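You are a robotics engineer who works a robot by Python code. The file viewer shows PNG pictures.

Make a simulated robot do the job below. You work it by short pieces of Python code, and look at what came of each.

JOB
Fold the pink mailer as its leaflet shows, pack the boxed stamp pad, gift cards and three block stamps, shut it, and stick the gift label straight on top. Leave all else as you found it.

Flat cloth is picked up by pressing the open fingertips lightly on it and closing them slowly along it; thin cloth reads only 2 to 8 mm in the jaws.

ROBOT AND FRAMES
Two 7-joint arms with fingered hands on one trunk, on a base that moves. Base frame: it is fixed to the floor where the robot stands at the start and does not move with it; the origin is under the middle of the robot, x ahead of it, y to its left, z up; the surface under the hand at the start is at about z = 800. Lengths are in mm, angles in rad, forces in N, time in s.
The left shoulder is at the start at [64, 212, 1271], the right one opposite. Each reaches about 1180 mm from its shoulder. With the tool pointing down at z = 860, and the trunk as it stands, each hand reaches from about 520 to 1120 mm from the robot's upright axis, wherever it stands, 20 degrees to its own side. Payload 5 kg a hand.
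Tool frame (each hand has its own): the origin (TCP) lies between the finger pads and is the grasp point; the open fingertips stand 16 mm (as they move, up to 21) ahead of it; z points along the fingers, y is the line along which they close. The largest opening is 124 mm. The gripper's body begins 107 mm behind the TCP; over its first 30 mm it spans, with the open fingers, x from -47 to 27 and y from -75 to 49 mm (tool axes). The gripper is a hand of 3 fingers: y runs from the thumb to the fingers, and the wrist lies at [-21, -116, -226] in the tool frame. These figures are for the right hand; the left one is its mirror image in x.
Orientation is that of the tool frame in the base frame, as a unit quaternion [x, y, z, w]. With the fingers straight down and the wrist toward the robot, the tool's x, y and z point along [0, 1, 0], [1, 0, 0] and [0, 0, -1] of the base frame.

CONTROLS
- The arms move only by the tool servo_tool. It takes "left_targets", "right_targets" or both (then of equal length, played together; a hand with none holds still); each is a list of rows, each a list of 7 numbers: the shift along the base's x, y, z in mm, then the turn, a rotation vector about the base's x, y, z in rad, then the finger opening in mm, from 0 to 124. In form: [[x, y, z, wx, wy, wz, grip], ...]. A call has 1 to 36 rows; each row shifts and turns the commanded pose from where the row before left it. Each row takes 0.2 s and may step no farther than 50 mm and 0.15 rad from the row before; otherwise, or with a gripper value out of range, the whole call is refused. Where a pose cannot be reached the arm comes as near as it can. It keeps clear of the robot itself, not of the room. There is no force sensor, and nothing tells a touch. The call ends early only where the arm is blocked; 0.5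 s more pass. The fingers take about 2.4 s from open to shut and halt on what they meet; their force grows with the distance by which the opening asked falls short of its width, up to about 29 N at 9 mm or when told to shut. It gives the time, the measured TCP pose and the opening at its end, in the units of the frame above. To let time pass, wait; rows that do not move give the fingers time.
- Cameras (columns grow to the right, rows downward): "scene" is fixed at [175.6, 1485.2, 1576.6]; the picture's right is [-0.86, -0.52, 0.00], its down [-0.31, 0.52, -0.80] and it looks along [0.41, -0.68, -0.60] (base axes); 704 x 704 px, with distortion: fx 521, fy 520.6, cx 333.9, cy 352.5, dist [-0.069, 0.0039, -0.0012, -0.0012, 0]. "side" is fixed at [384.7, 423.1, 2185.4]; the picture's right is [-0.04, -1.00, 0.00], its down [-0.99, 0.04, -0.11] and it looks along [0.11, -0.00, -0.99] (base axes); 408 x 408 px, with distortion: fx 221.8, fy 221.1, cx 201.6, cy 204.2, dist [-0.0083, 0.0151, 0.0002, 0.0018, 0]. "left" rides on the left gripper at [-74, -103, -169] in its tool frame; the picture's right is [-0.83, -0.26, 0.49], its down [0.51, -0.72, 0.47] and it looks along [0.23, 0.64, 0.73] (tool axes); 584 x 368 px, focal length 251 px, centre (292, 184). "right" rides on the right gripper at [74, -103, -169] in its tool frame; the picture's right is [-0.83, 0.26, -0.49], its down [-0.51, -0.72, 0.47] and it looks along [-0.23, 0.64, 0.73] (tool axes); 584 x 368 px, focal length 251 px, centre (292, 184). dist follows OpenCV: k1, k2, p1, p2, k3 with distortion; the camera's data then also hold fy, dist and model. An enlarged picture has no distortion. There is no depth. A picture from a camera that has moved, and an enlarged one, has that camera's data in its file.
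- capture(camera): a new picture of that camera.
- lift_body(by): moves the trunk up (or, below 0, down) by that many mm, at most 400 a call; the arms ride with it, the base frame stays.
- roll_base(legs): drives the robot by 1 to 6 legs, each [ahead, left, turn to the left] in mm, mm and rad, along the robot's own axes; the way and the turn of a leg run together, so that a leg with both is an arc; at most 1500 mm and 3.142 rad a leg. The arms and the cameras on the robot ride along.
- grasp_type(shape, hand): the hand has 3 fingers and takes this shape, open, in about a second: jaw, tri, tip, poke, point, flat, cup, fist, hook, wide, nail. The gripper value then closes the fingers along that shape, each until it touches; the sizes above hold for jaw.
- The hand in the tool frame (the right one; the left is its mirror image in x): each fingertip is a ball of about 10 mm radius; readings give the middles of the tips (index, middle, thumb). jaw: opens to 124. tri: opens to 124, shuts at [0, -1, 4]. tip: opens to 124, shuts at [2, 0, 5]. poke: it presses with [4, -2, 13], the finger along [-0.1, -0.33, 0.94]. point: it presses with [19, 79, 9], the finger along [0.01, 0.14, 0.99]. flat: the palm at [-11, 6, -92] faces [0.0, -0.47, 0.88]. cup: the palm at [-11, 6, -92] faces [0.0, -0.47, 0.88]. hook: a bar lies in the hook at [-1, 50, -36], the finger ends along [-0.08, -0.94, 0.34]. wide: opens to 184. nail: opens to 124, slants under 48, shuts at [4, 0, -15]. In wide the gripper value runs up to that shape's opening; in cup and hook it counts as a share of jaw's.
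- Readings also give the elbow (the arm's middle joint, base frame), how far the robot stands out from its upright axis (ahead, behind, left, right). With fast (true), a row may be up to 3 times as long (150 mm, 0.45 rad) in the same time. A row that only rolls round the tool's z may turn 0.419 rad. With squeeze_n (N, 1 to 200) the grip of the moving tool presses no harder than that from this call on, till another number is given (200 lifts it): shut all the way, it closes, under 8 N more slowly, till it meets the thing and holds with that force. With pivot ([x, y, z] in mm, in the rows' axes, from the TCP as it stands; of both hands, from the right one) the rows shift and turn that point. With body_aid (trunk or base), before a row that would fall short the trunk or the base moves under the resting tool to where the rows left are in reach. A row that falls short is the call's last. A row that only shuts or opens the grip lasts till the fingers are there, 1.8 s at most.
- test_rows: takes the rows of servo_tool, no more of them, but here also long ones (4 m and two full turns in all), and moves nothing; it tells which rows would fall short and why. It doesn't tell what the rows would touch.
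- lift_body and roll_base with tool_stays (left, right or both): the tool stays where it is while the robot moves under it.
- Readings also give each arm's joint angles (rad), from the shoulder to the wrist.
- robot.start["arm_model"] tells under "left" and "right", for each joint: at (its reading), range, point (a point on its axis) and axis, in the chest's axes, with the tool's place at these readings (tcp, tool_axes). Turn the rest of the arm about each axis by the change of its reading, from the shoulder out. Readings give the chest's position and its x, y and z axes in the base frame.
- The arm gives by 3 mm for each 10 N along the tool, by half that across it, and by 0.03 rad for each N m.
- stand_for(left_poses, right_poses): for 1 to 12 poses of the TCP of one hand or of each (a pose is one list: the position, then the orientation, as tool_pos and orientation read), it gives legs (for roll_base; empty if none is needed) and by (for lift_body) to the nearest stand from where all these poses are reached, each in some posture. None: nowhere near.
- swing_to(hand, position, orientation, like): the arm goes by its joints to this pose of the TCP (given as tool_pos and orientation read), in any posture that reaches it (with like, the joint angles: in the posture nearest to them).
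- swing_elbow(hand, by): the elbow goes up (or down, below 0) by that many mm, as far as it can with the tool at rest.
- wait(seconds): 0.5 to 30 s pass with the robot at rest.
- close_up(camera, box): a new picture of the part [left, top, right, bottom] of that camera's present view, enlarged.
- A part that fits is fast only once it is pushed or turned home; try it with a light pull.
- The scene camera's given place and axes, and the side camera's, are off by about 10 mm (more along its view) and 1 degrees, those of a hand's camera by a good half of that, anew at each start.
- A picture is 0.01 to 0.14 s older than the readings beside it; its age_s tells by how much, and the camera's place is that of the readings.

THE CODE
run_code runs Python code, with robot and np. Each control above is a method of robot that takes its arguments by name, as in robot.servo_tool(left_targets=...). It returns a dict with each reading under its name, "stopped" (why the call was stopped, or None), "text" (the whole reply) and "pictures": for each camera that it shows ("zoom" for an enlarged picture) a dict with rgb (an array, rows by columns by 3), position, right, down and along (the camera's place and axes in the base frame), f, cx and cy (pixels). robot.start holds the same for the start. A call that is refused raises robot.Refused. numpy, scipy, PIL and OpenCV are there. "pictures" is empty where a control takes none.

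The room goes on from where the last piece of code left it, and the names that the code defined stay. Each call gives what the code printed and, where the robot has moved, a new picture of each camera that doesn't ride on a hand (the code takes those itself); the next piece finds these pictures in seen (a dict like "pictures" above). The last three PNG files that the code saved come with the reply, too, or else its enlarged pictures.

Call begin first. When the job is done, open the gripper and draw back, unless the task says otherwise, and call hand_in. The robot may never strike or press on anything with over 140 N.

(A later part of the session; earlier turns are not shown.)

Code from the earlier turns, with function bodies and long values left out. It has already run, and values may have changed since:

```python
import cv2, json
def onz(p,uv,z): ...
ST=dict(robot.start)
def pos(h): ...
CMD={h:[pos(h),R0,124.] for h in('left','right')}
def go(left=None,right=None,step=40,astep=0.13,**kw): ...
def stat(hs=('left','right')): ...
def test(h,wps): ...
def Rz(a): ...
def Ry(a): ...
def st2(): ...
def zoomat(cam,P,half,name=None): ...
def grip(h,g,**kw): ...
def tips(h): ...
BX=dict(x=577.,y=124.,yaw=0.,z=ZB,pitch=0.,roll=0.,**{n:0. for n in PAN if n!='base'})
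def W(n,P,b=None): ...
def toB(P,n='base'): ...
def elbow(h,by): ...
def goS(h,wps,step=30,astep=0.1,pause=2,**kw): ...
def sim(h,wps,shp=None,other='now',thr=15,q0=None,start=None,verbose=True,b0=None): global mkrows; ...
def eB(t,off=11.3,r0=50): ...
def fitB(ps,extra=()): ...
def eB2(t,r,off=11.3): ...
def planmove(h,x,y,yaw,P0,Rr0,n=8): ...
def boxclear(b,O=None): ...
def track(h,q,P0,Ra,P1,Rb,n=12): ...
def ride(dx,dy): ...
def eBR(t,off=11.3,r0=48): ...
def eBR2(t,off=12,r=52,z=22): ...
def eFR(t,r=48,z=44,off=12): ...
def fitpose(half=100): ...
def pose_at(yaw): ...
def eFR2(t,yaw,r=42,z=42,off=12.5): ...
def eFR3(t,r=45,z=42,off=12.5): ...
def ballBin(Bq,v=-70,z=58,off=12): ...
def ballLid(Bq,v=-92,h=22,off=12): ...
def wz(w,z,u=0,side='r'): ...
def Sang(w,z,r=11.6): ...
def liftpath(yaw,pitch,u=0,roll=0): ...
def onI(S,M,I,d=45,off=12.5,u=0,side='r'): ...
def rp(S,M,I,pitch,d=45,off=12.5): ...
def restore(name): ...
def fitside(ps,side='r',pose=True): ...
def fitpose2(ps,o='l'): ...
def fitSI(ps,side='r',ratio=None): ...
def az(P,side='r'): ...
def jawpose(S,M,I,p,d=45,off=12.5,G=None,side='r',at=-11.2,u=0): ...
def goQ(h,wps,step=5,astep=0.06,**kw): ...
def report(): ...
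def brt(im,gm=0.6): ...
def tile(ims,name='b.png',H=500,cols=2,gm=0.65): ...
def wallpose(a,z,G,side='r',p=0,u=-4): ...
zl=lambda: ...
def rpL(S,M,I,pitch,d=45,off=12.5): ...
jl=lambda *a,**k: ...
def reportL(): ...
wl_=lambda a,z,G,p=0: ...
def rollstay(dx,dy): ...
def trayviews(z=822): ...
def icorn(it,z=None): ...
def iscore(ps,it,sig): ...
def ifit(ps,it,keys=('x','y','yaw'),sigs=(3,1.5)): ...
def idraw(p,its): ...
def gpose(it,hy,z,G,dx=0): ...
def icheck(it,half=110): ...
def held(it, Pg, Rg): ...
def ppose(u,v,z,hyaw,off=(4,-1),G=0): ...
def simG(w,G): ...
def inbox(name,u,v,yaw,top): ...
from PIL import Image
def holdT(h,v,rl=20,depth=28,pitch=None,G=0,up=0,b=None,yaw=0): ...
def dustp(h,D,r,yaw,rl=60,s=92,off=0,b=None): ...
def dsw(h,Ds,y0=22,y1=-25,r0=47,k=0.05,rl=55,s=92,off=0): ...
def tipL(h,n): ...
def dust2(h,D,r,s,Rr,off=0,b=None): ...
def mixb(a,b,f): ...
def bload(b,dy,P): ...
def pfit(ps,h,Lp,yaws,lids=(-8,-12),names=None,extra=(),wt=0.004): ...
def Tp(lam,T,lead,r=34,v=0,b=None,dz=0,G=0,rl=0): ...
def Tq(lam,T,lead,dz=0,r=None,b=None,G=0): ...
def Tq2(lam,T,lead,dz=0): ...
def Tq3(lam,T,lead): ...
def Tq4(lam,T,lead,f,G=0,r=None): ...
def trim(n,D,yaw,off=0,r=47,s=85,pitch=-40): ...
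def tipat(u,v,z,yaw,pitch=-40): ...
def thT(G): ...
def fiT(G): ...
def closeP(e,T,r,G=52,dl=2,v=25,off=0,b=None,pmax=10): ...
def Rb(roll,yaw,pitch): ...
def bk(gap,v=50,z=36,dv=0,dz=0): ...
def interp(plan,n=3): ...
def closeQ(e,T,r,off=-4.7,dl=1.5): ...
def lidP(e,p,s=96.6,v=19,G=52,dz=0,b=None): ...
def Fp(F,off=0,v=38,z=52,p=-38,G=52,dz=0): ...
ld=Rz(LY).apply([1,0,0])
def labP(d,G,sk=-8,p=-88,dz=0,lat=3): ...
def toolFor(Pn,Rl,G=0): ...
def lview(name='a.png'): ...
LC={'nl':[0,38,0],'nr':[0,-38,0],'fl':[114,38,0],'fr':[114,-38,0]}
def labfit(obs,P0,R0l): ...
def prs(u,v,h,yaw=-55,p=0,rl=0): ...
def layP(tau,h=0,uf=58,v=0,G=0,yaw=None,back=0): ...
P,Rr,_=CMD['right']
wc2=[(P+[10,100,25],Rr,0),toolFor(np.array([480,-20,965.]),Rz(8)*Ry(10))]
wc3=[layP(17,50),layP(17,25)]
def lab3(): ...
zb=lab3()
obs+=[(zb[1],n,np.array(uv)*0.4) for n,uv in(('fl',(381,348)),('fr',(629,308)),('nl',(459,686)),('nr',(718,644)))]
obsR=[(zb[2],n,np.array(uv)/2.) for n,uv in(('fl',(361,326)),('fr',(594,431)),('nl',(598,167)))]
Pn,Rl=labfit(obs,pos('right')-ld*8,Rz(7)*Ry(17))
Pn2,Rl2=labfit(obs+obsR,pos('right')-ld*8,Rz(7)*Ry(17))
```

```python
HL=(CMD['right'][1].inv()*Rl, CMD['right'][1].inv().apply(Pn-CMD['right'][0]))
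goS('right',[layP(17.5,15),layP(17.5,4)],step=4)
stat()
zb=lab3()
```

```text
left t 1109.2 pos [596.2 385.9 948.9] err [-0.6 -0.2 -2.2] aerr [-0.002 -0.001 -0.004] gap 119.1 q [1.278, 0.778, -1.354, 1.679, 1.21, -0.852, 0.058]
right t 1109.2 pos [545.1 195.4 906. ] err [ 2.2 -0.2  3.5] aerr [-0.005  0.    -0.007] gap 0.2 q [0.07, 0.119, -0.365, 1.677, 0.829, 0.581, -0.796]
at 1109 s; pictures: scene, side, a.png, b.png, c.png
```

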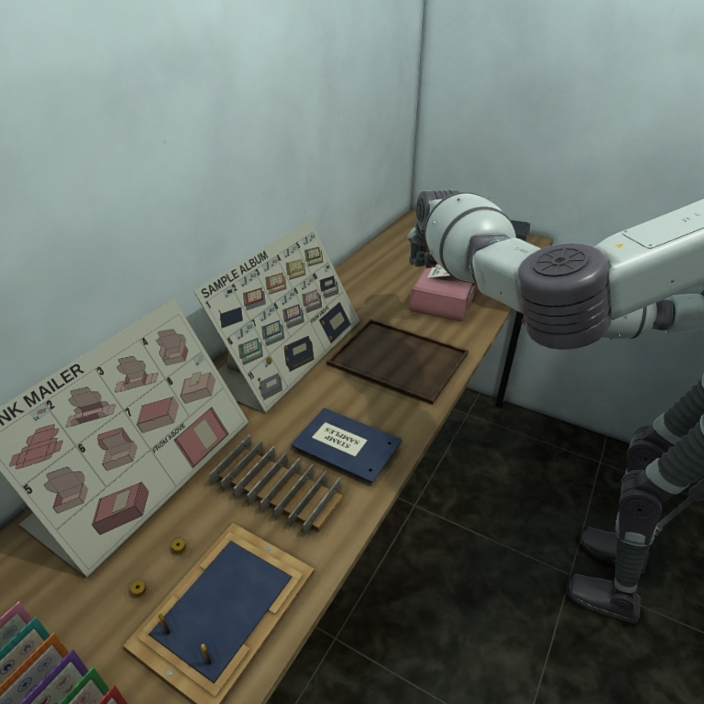

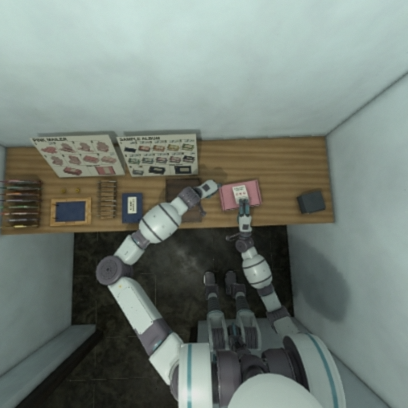

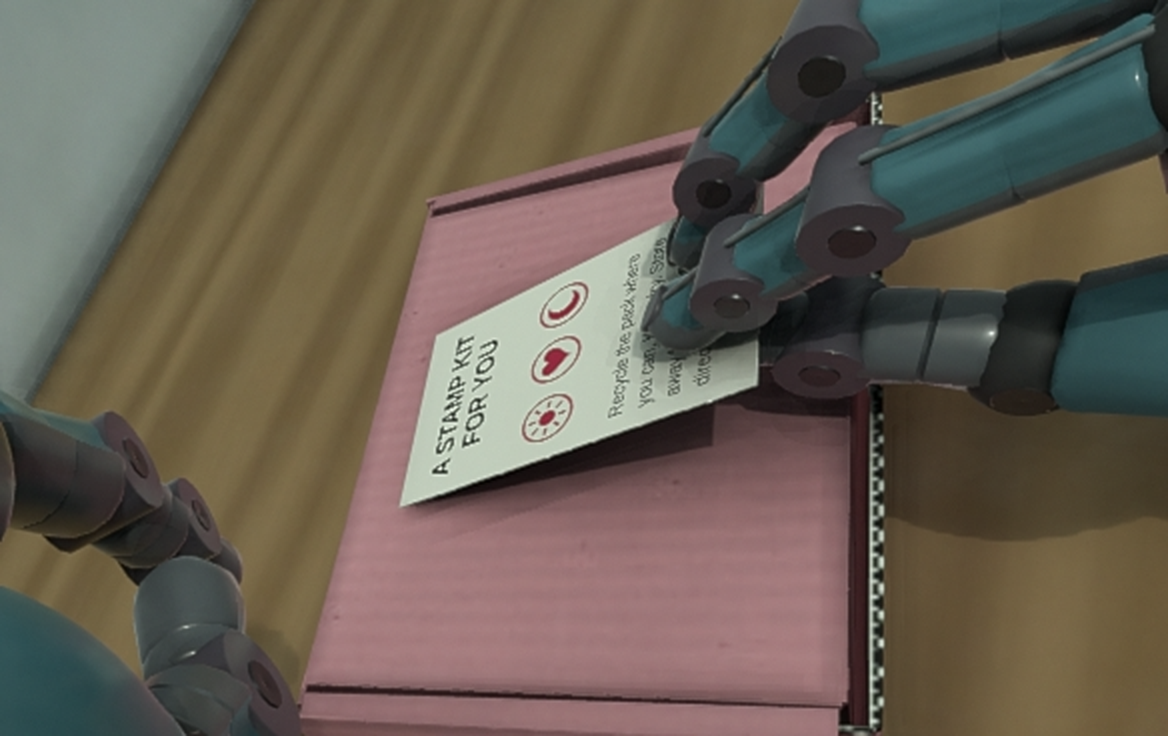

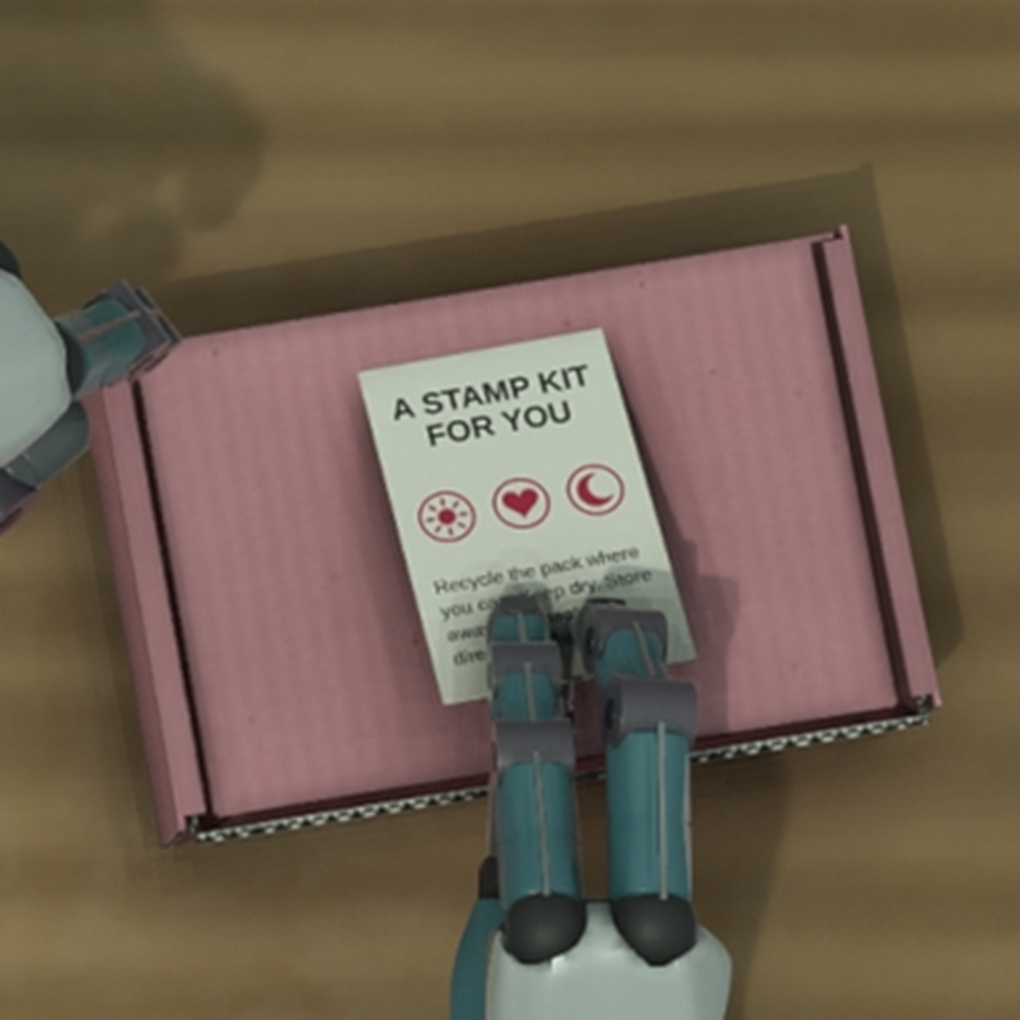

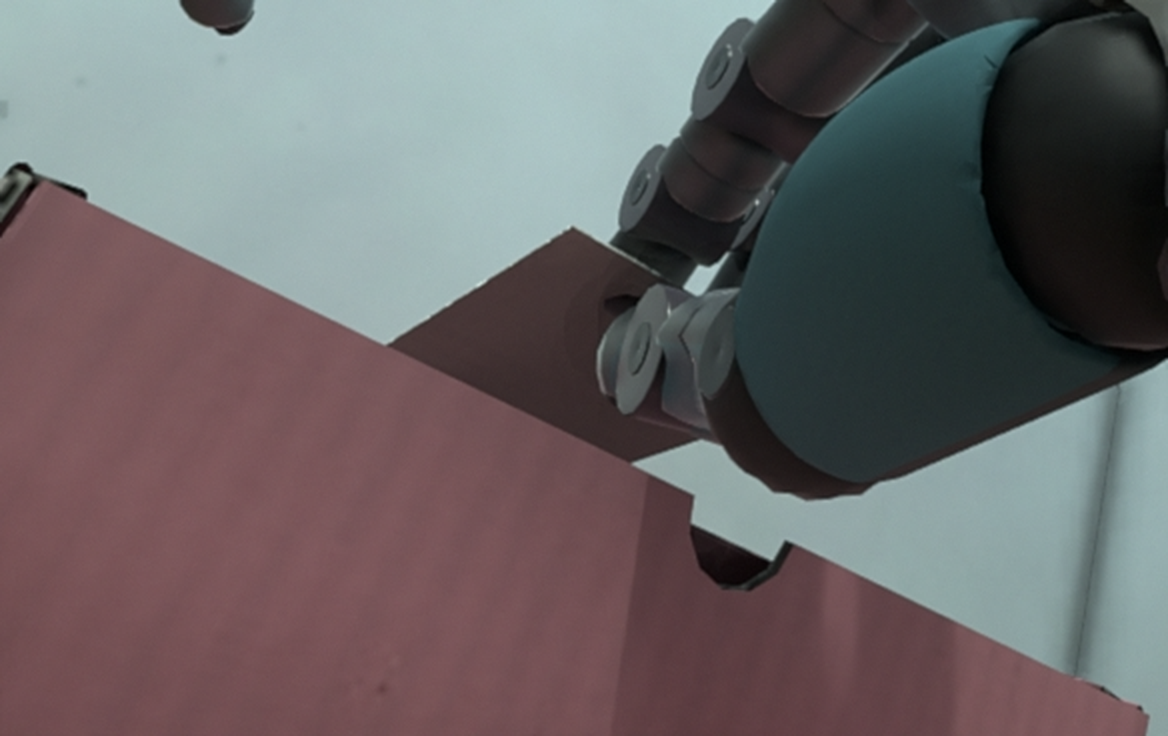

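```python
def subpix(p,uv,w=4):
    g_=cv2.cvtColor(p['rgb'],cv2.COLOR_RGB2GRAY).astype(np.float32)
    return uv
obs=[(zb[0],n,np.array(uv)/2.) for n,uv in(('fl',(400,507)),('fr',(437,334)),('nl',(758,386)))]
obs+=[(zb[1],n,np.array(uv)*0.4) for n,uv in(('fl',(359,374)),('fr',(601,329)),('nl',(443,705)),('nr',(696,658)))]
Pn,Rl=labfit(obs,pos('right')-ld*8,Rz(7)*Ry(17))
for n in LC: print(n,toB(Pn+Rl.apply(LC[n])).round(1))
for p,n,uv in obs:
    z=(Pn+Rl.apply(LC[n]))[2]; print(n,toB(onz(p,uv,z)).round(1))
```

```text
near [536.6 190.5 909.5] ypr [ 7.3 18.5 -1.1] res mm [ 0.   0.7  0.4  0.   0.9 -0.4 -0.4 -0.8  0.6 -0.3 -0.5 -0.6  0.1  0. ]
nl [-51.9  39.1 106.4]
nr [-50.9 -36.9 107.8]
fl [56.2 39.9 70.2]
fr [ 57.2 -36.1  71.6]
fl [[56.4 39.  70.2]]
fr [[ 57.7 -36.2  71.6]]
nl [[-51.4  39.4 106.4]]
fl [[55.3 39.7 70.2]]
fr [[ 57.  -35.4  71.6]]
nl [[-52.6  38.7 106.4]]
nr [[-50.9 -36.8 107.8]]
at 1109 s; pictures: none, as the robot has not moved
```

```python
HL=(CMD['right'][1].inv()*Rl, CMD['right'][1].inv().apply(Pn-CMD['right'][0]))
x=layP(18,-1.5,uf=57.7,v=0.4,yaw=7.0)
goS('right',[x],step=1.5)
w=[prs(47,30,45),prs(47,0,22),prs(47,0,11)]
sim('left',w,shp='point',thr=30)
goS('left',w,step=12)
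stat(); print(toB(tips('left')[0]).round(1))
zb=lab3()
```

```text
0 elb [ 261  751 1195] q [ 1.3  0.6 -1.4  1.7  1.1 -0.9  0.2]  
1 elb [ 271  725 1180] q [ 1.2  0.6 -1.4  1.6  1.  -0.9  0.2]  idxtip/lid:22
2 elb [ 270  723 1176] q [ 1.2  0.6 -1.4  1.6  1.  -0.8  0.2]  idxtip/lid:12 idxtip/B:26 idx/lid:29
left t 1114.4 pos [595.8 273.3 890.8] err [ 0.   0.9 -1.3] aerr [-0.002 -0.001  0.003] gap 119.1 q [1.225, 0.574, -1.391, 1.585, 1.021, -0.838, 0.215]
right t 1114.4 pos [545.2 193.4 900.4] err [ 1.4 -1.5  2.5] aerr [-0.005 -0.002 -0.003] gap 0.2 q [0.079, 0.127, -0.382, 1.656, 0.845, 0.621, -0.789]
[47.3  1.3 88. ]
at 1114 s; pictures: scene, side, a.png, b.png, c.png
```

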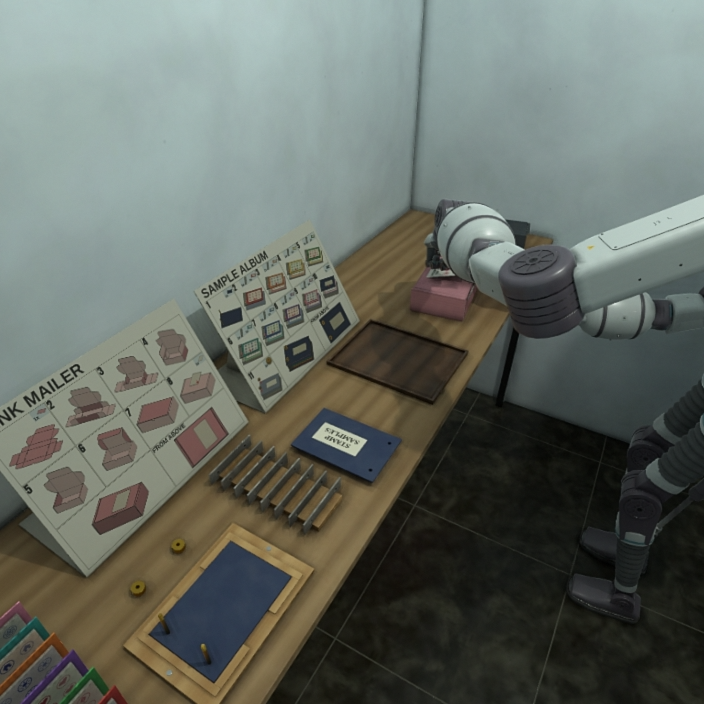

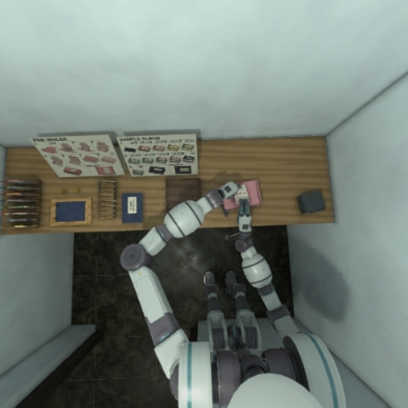

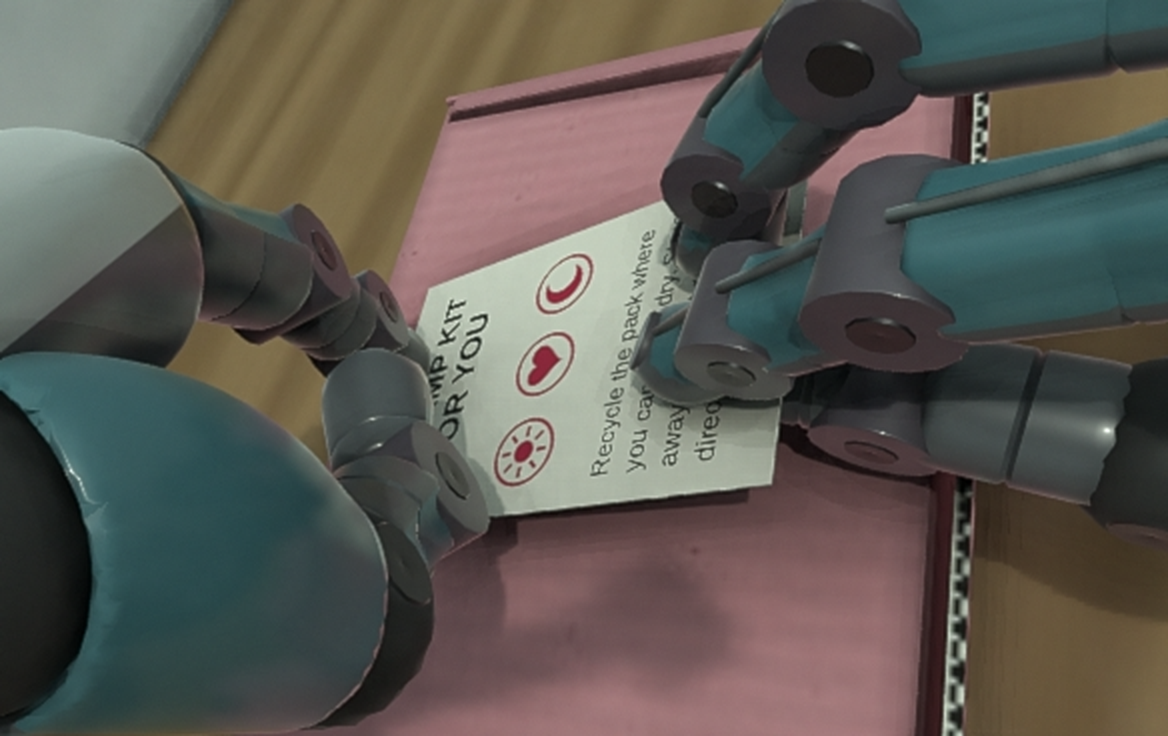

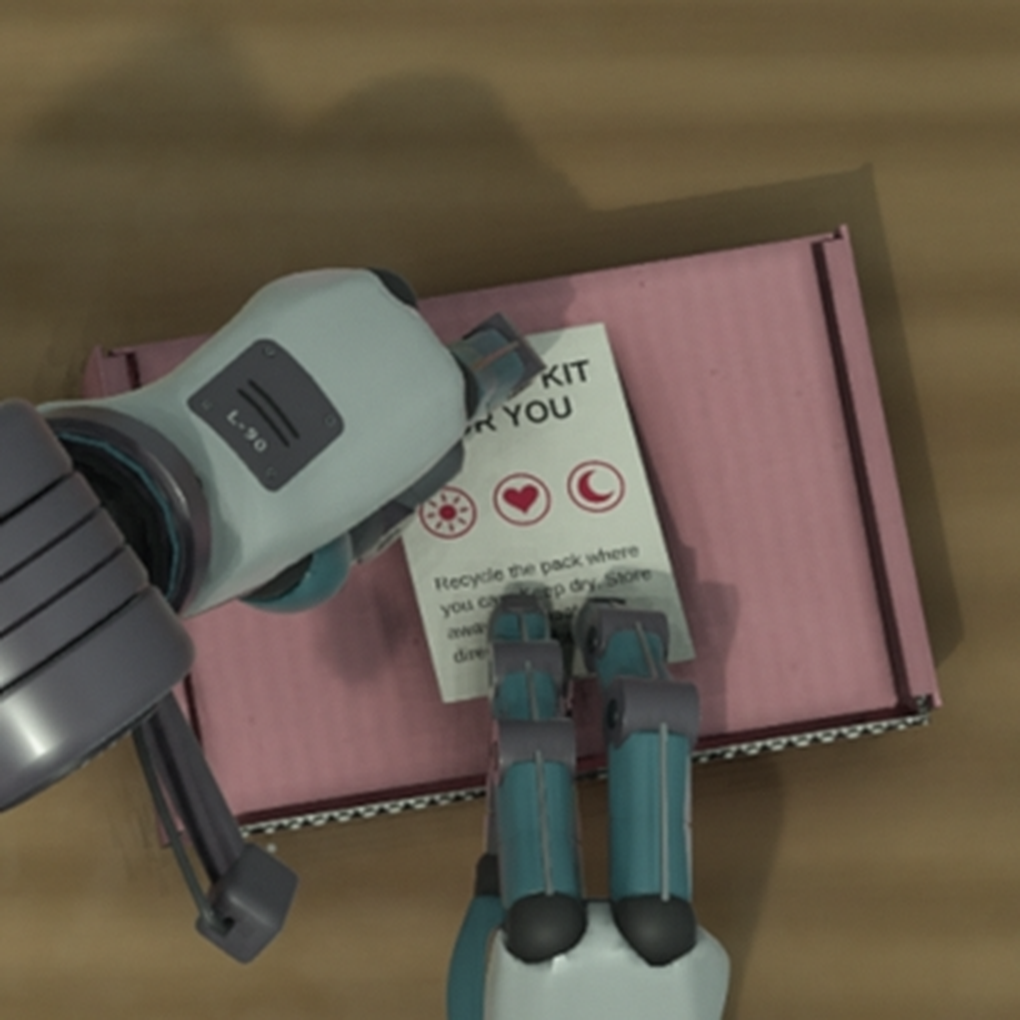

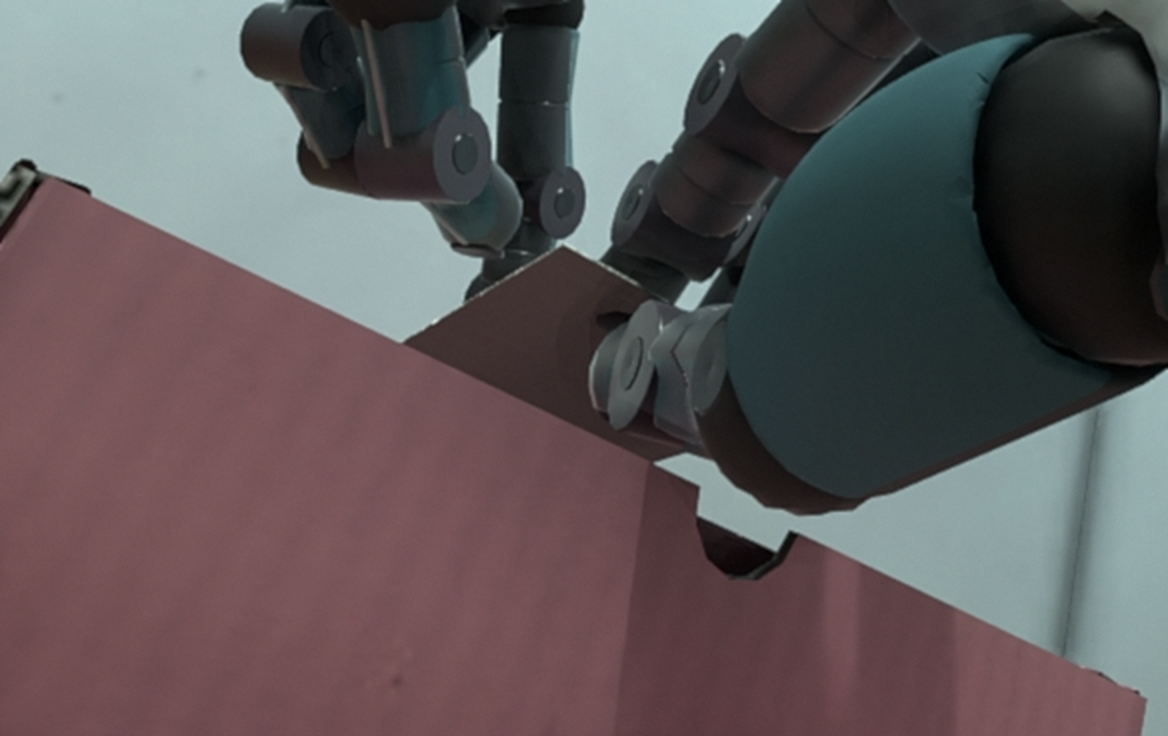

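```python
goS('left',[prs(47,0,3.5)],step=1.5)
stat(); print(toB(tips('left')[0]).round(1))
za=zoomat('left',W('base',[0,0,80]),150)
grip('right',8)
stat(); print(toB(tips('right')).round(1))
zb=lab3(); Image.fromarray(za['rgb']).resize((1168,736),Image.LANCZOS).save('c.png')
```

```text
left t 1115.9 pos [594.5 271.9 883.1] err [-1.3 -0.5 -1.5] aerr [-0.002 -0.001  0.005] gap 119.1 q [1.216, 0.571, -1.393, 1.576, 1.016, -0.827, 0.209]
right t 1115.9 pos [544.9 193.4 900. ] err [ 1.1 -1.5  2.1] aerr [-0.005 -0.001 -0.001] gap 0.2 q [0.079, 0.127, -0.382, 1.656, 0.845, 0.621, -0.789]
[46.   0.1 80.3]
left t 1117.1 pos [594.4 272.  883.3] err [-1.4 -0.4 -1.3] aerr [-0.002 -0.001  0.005] gap 0.3 q [1.216, 0.571, -1.393, 1.578, 1.016, -0.826, 0.209]
right t 1117.1 pos [545.1 193.4 900.6] err [ 1.3 -1.5  2.7] aerr [-0.005 -0.001 -0.001] gap 5.3 q [0.079, 0.126, -0.38, 1.658, 0.846, 0.62, -0.789]
[[-32.9  10.9 108.5]
 [-38.1 -13.3 109.3]
 [-42.1   3.1  84. ]]
at 1117 s; pictures: scene, side, a.png, b.png, c.png
```

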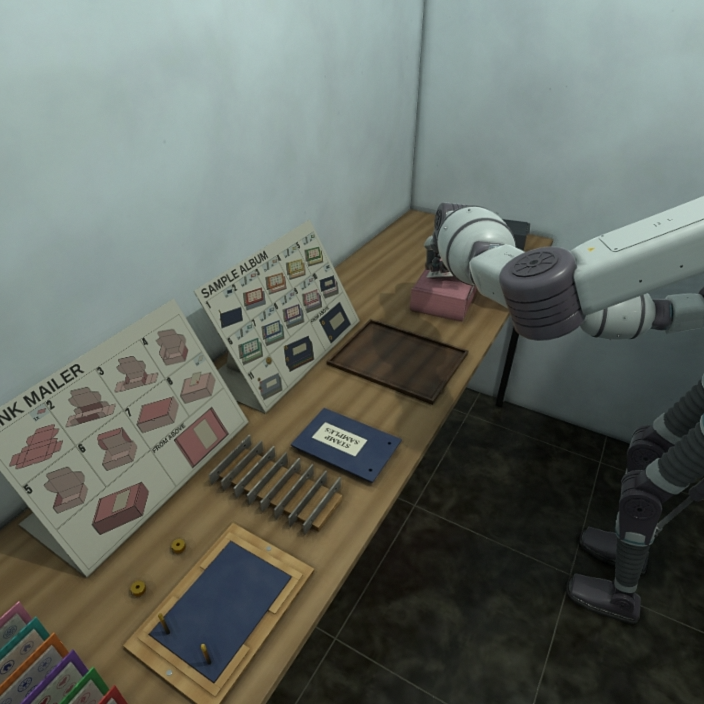

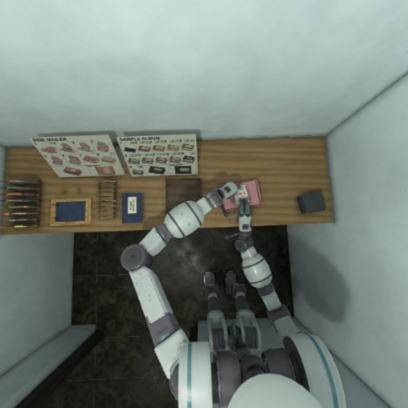

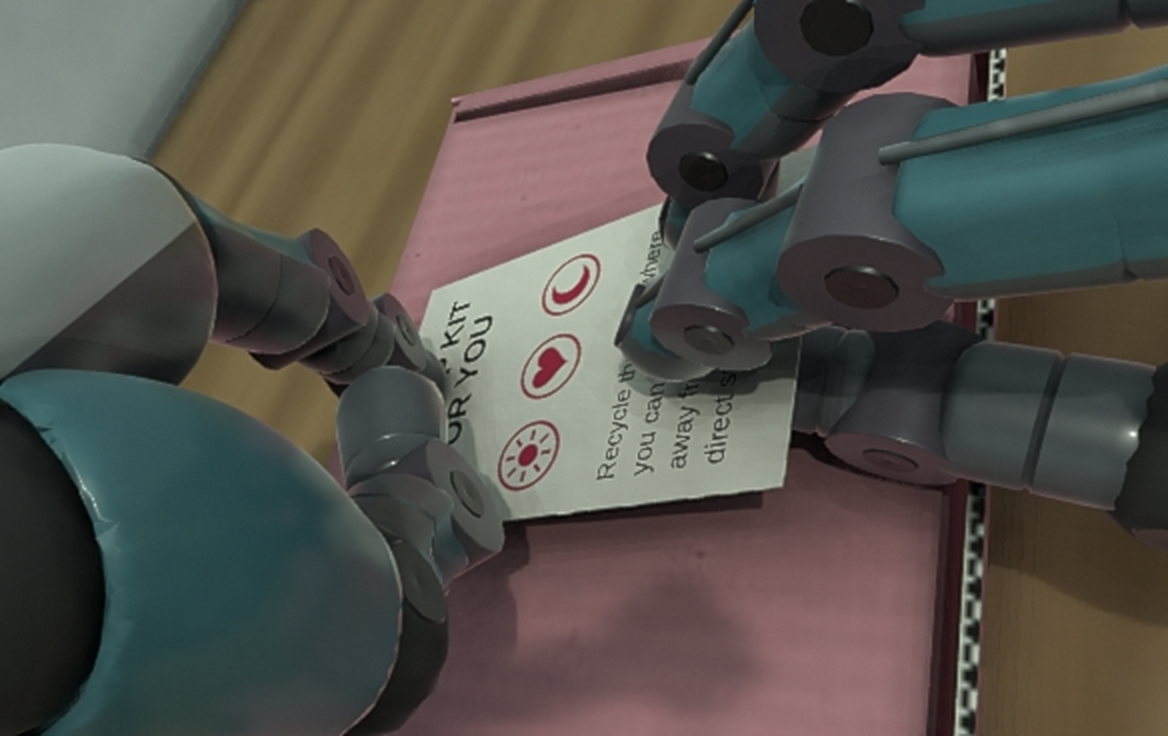

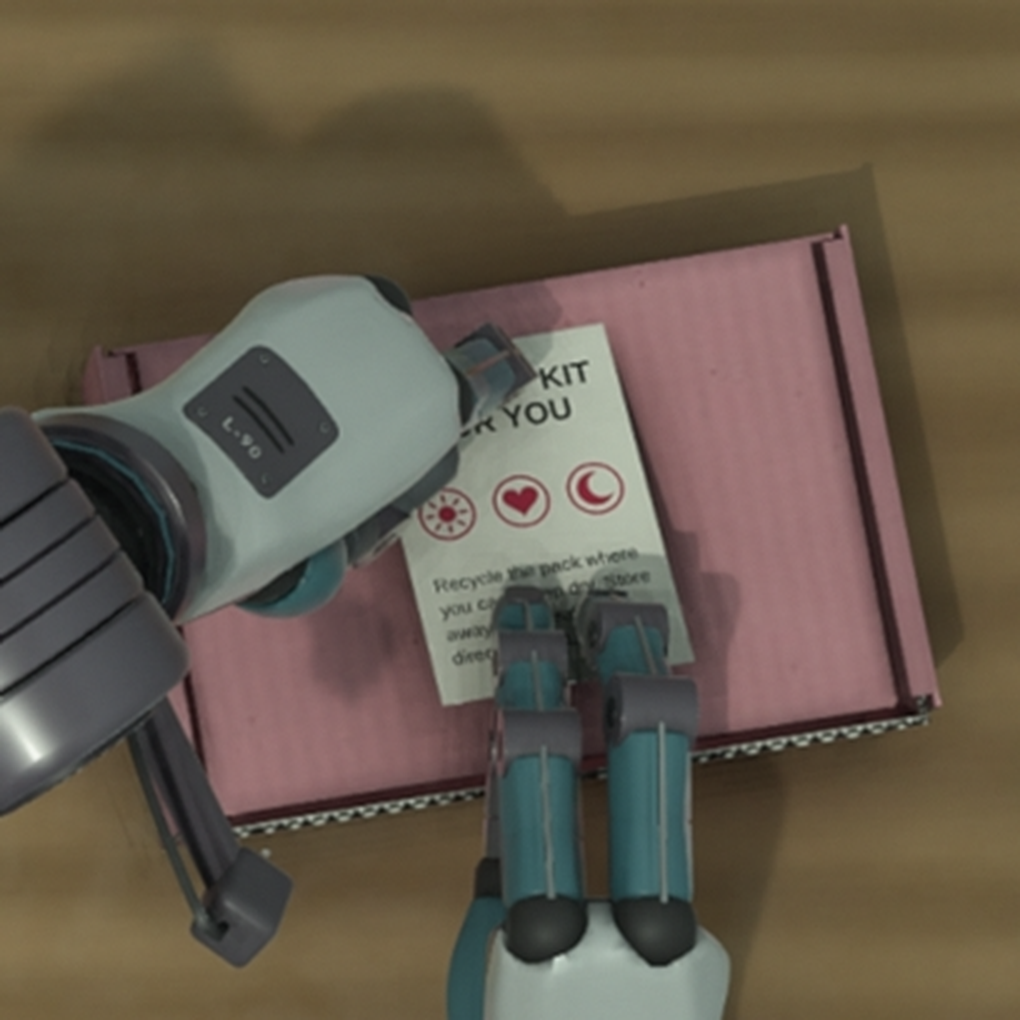

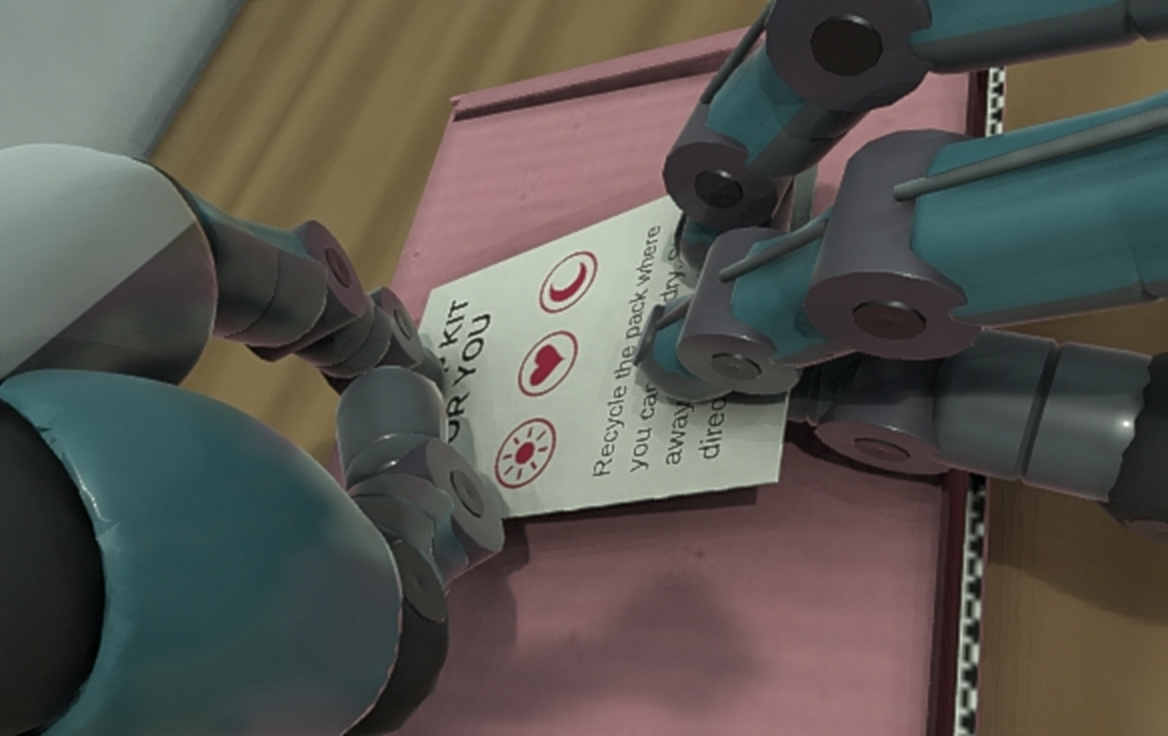

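```python
P,Rr,g_=CMD['right']; ub=Rz(BX['yaw']).apply([1,0,0])
go(right=[(P-ub*d+[0,0,0.5],Rr,8) for d in np.arange(2,31,2.)],left=[prs(47,0,3.5-np.clip((d-8)/14,0,1)*3.5) for d in np.arange(2,31,2.)],step=5)
goS('right',[(P-ub*60+[0,0,10],Rr,8)],step=8)
stat(); print(toB(tips('left')[0]).round(1))
zb=lab3()
```

```text
left t 1121.9 pos [596.5 272.8 879.4] err [ 0.7  0.4 -1.7] aerr [-0.001  0.002  0.005] gap 118.7 q [1.213, 0.569, -1.395, 1.571, 1.014, -0.822, 0.208]
right t 1121.9 pos [486.6 186.9 911. ] err [ 2.4 -0.8  3.1] aerr [-0.005 -0.001 -0.001] gap 8.9 q [-0.045, 0.147, -0.372, 1.791, 0.833, 0.614, -0.808]
[46.9  1.9 77.7]
at 1122 s; pictures: scene, side, a.png, b.png, c.png
```

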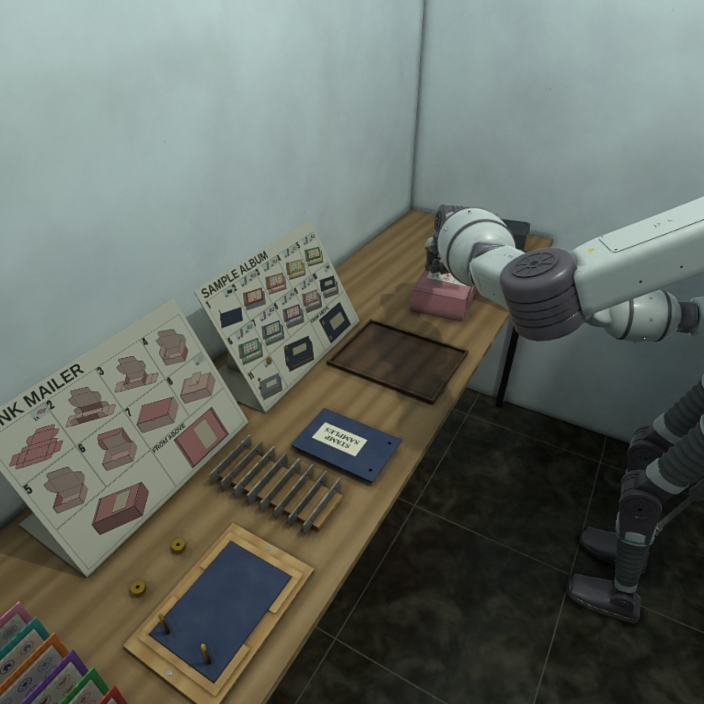

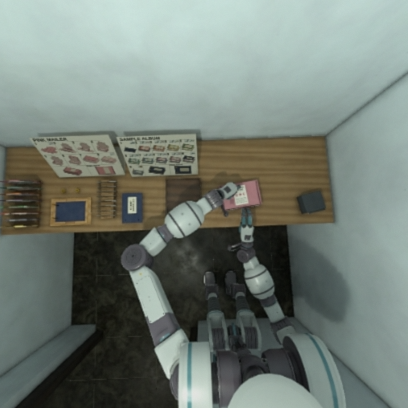

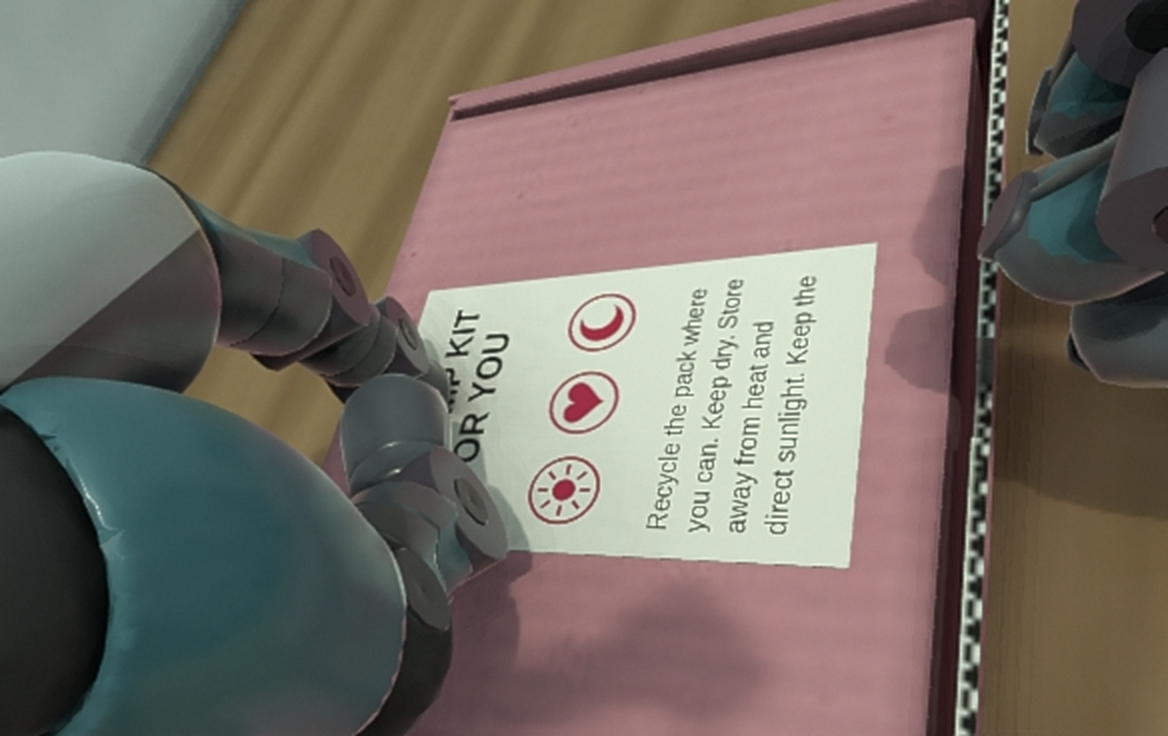

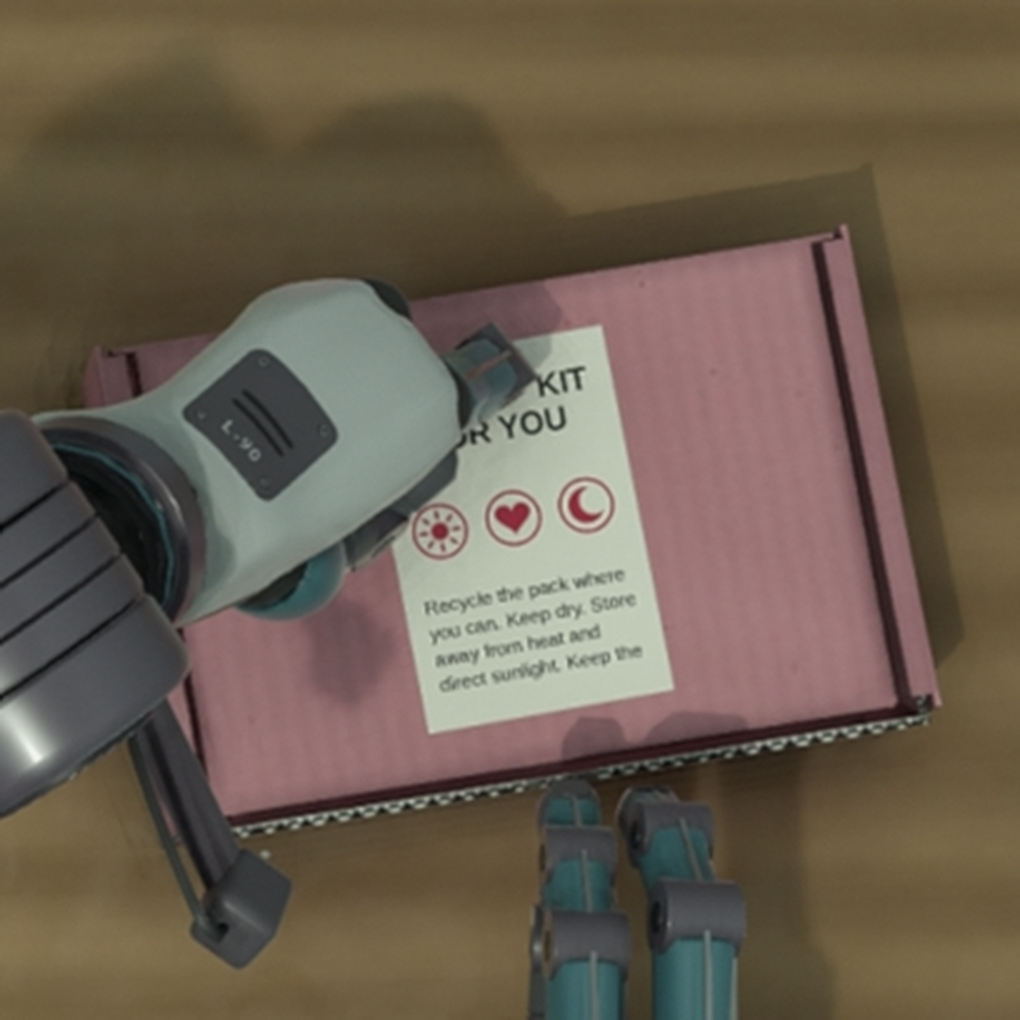

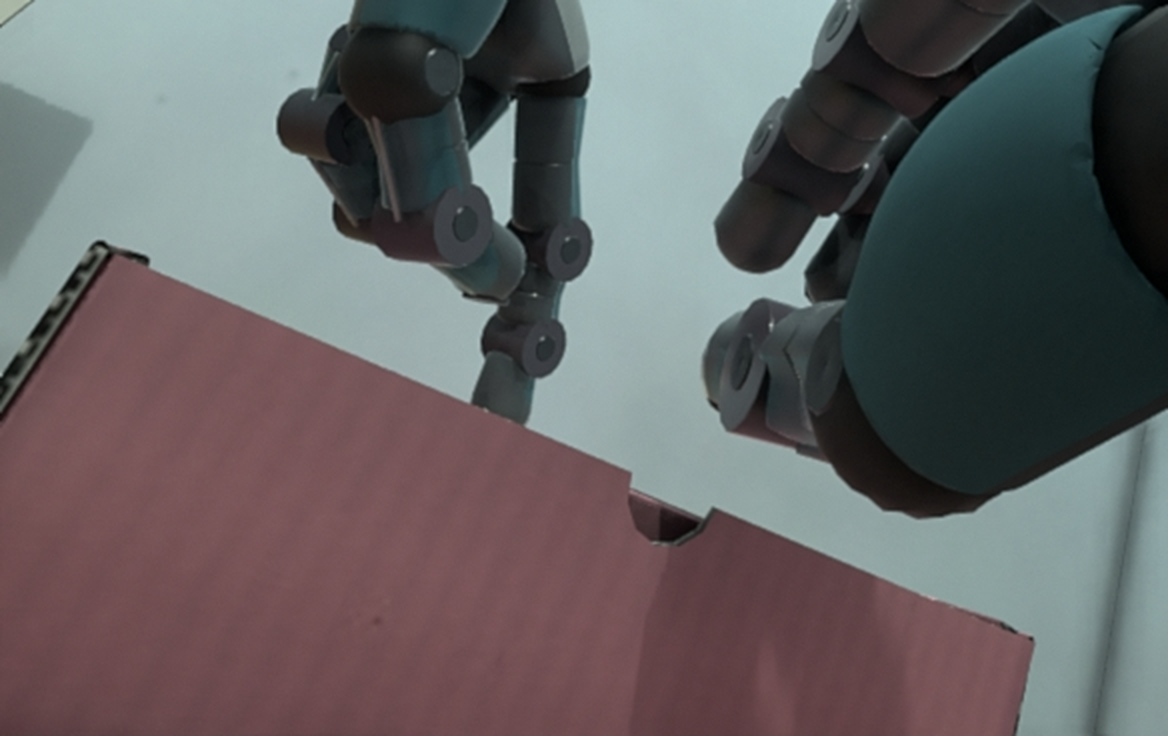

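```python
P,Rr,g_=CMD['right']
goS('right',[(P+[-20,-70,40],Rr,30)],step=20)
def hc(u): return 69.1+(u-74)*4.5/144+10-79.2+1.6
pts=[(47,0),(2,0),(-44,0),(-44,26),(-44,-26),(2,-26),(47,-26),(47,26),(2,26),(2,0)]
for i,(u,v) in enumerate(pts):
    if i: goS('left',[prs(u,v,hc(u)+9)],step=15,pause=1); goS('left',[prs(u,v,hc(u)+1)],step=4,pause=0)
    goS('left',[prs(u,v,hc(u)-4.5)],step=1.5,pause=5)
    print(u,v,'err',(pos('left')-CMD['left'][0]).round(1),'tip',toB(tips('left')[0]).round(1))
    goS('left',[prs(u,v,hc(u)+9)],step=4,pause=1)
goS('left',[prs(2,0,40),prs(60,110,70)],step=20)
zb=lab3()
```

```text
47 0 err [-0.7  0.1 -0.5] tip [45.1  0.4 75.3]
2 0 err [ 0.6  0.2 -0.6] tip [ 2.1  0.5 74.3]
-44 0 err [ 0.8 -1.1 -0.9] tip [-43.   -0.1  72.1]
-44 26 err [ 0.7 -0.1 -1.1] tip [-43.7  26.6  71.9]
-44 -26 err [ 0.9 -1.3  0.6] tip [-43.5 -26.5  73.4]
2 -26 err [-0.3 -0.7 -0.6] tip [  0.4 -25.8  73.5]
47 -26 err [-0.1 -0.1 -0.4] tip [ 46.4 -25.6  75.9]
47 26 err [ 0.7 -0.9 -1.2] tip [46.3 26.1 74. ]
2 26 err [-0.6 -0.3 -0.8] tip [ 0.2 26.9 73. ]
2 0 err [ 0.4 -0.  -0.6] tip [ 1.3  0.2 74.5]
at 1176 s; pictures: scene, side, a.png, b.png, c.png
```

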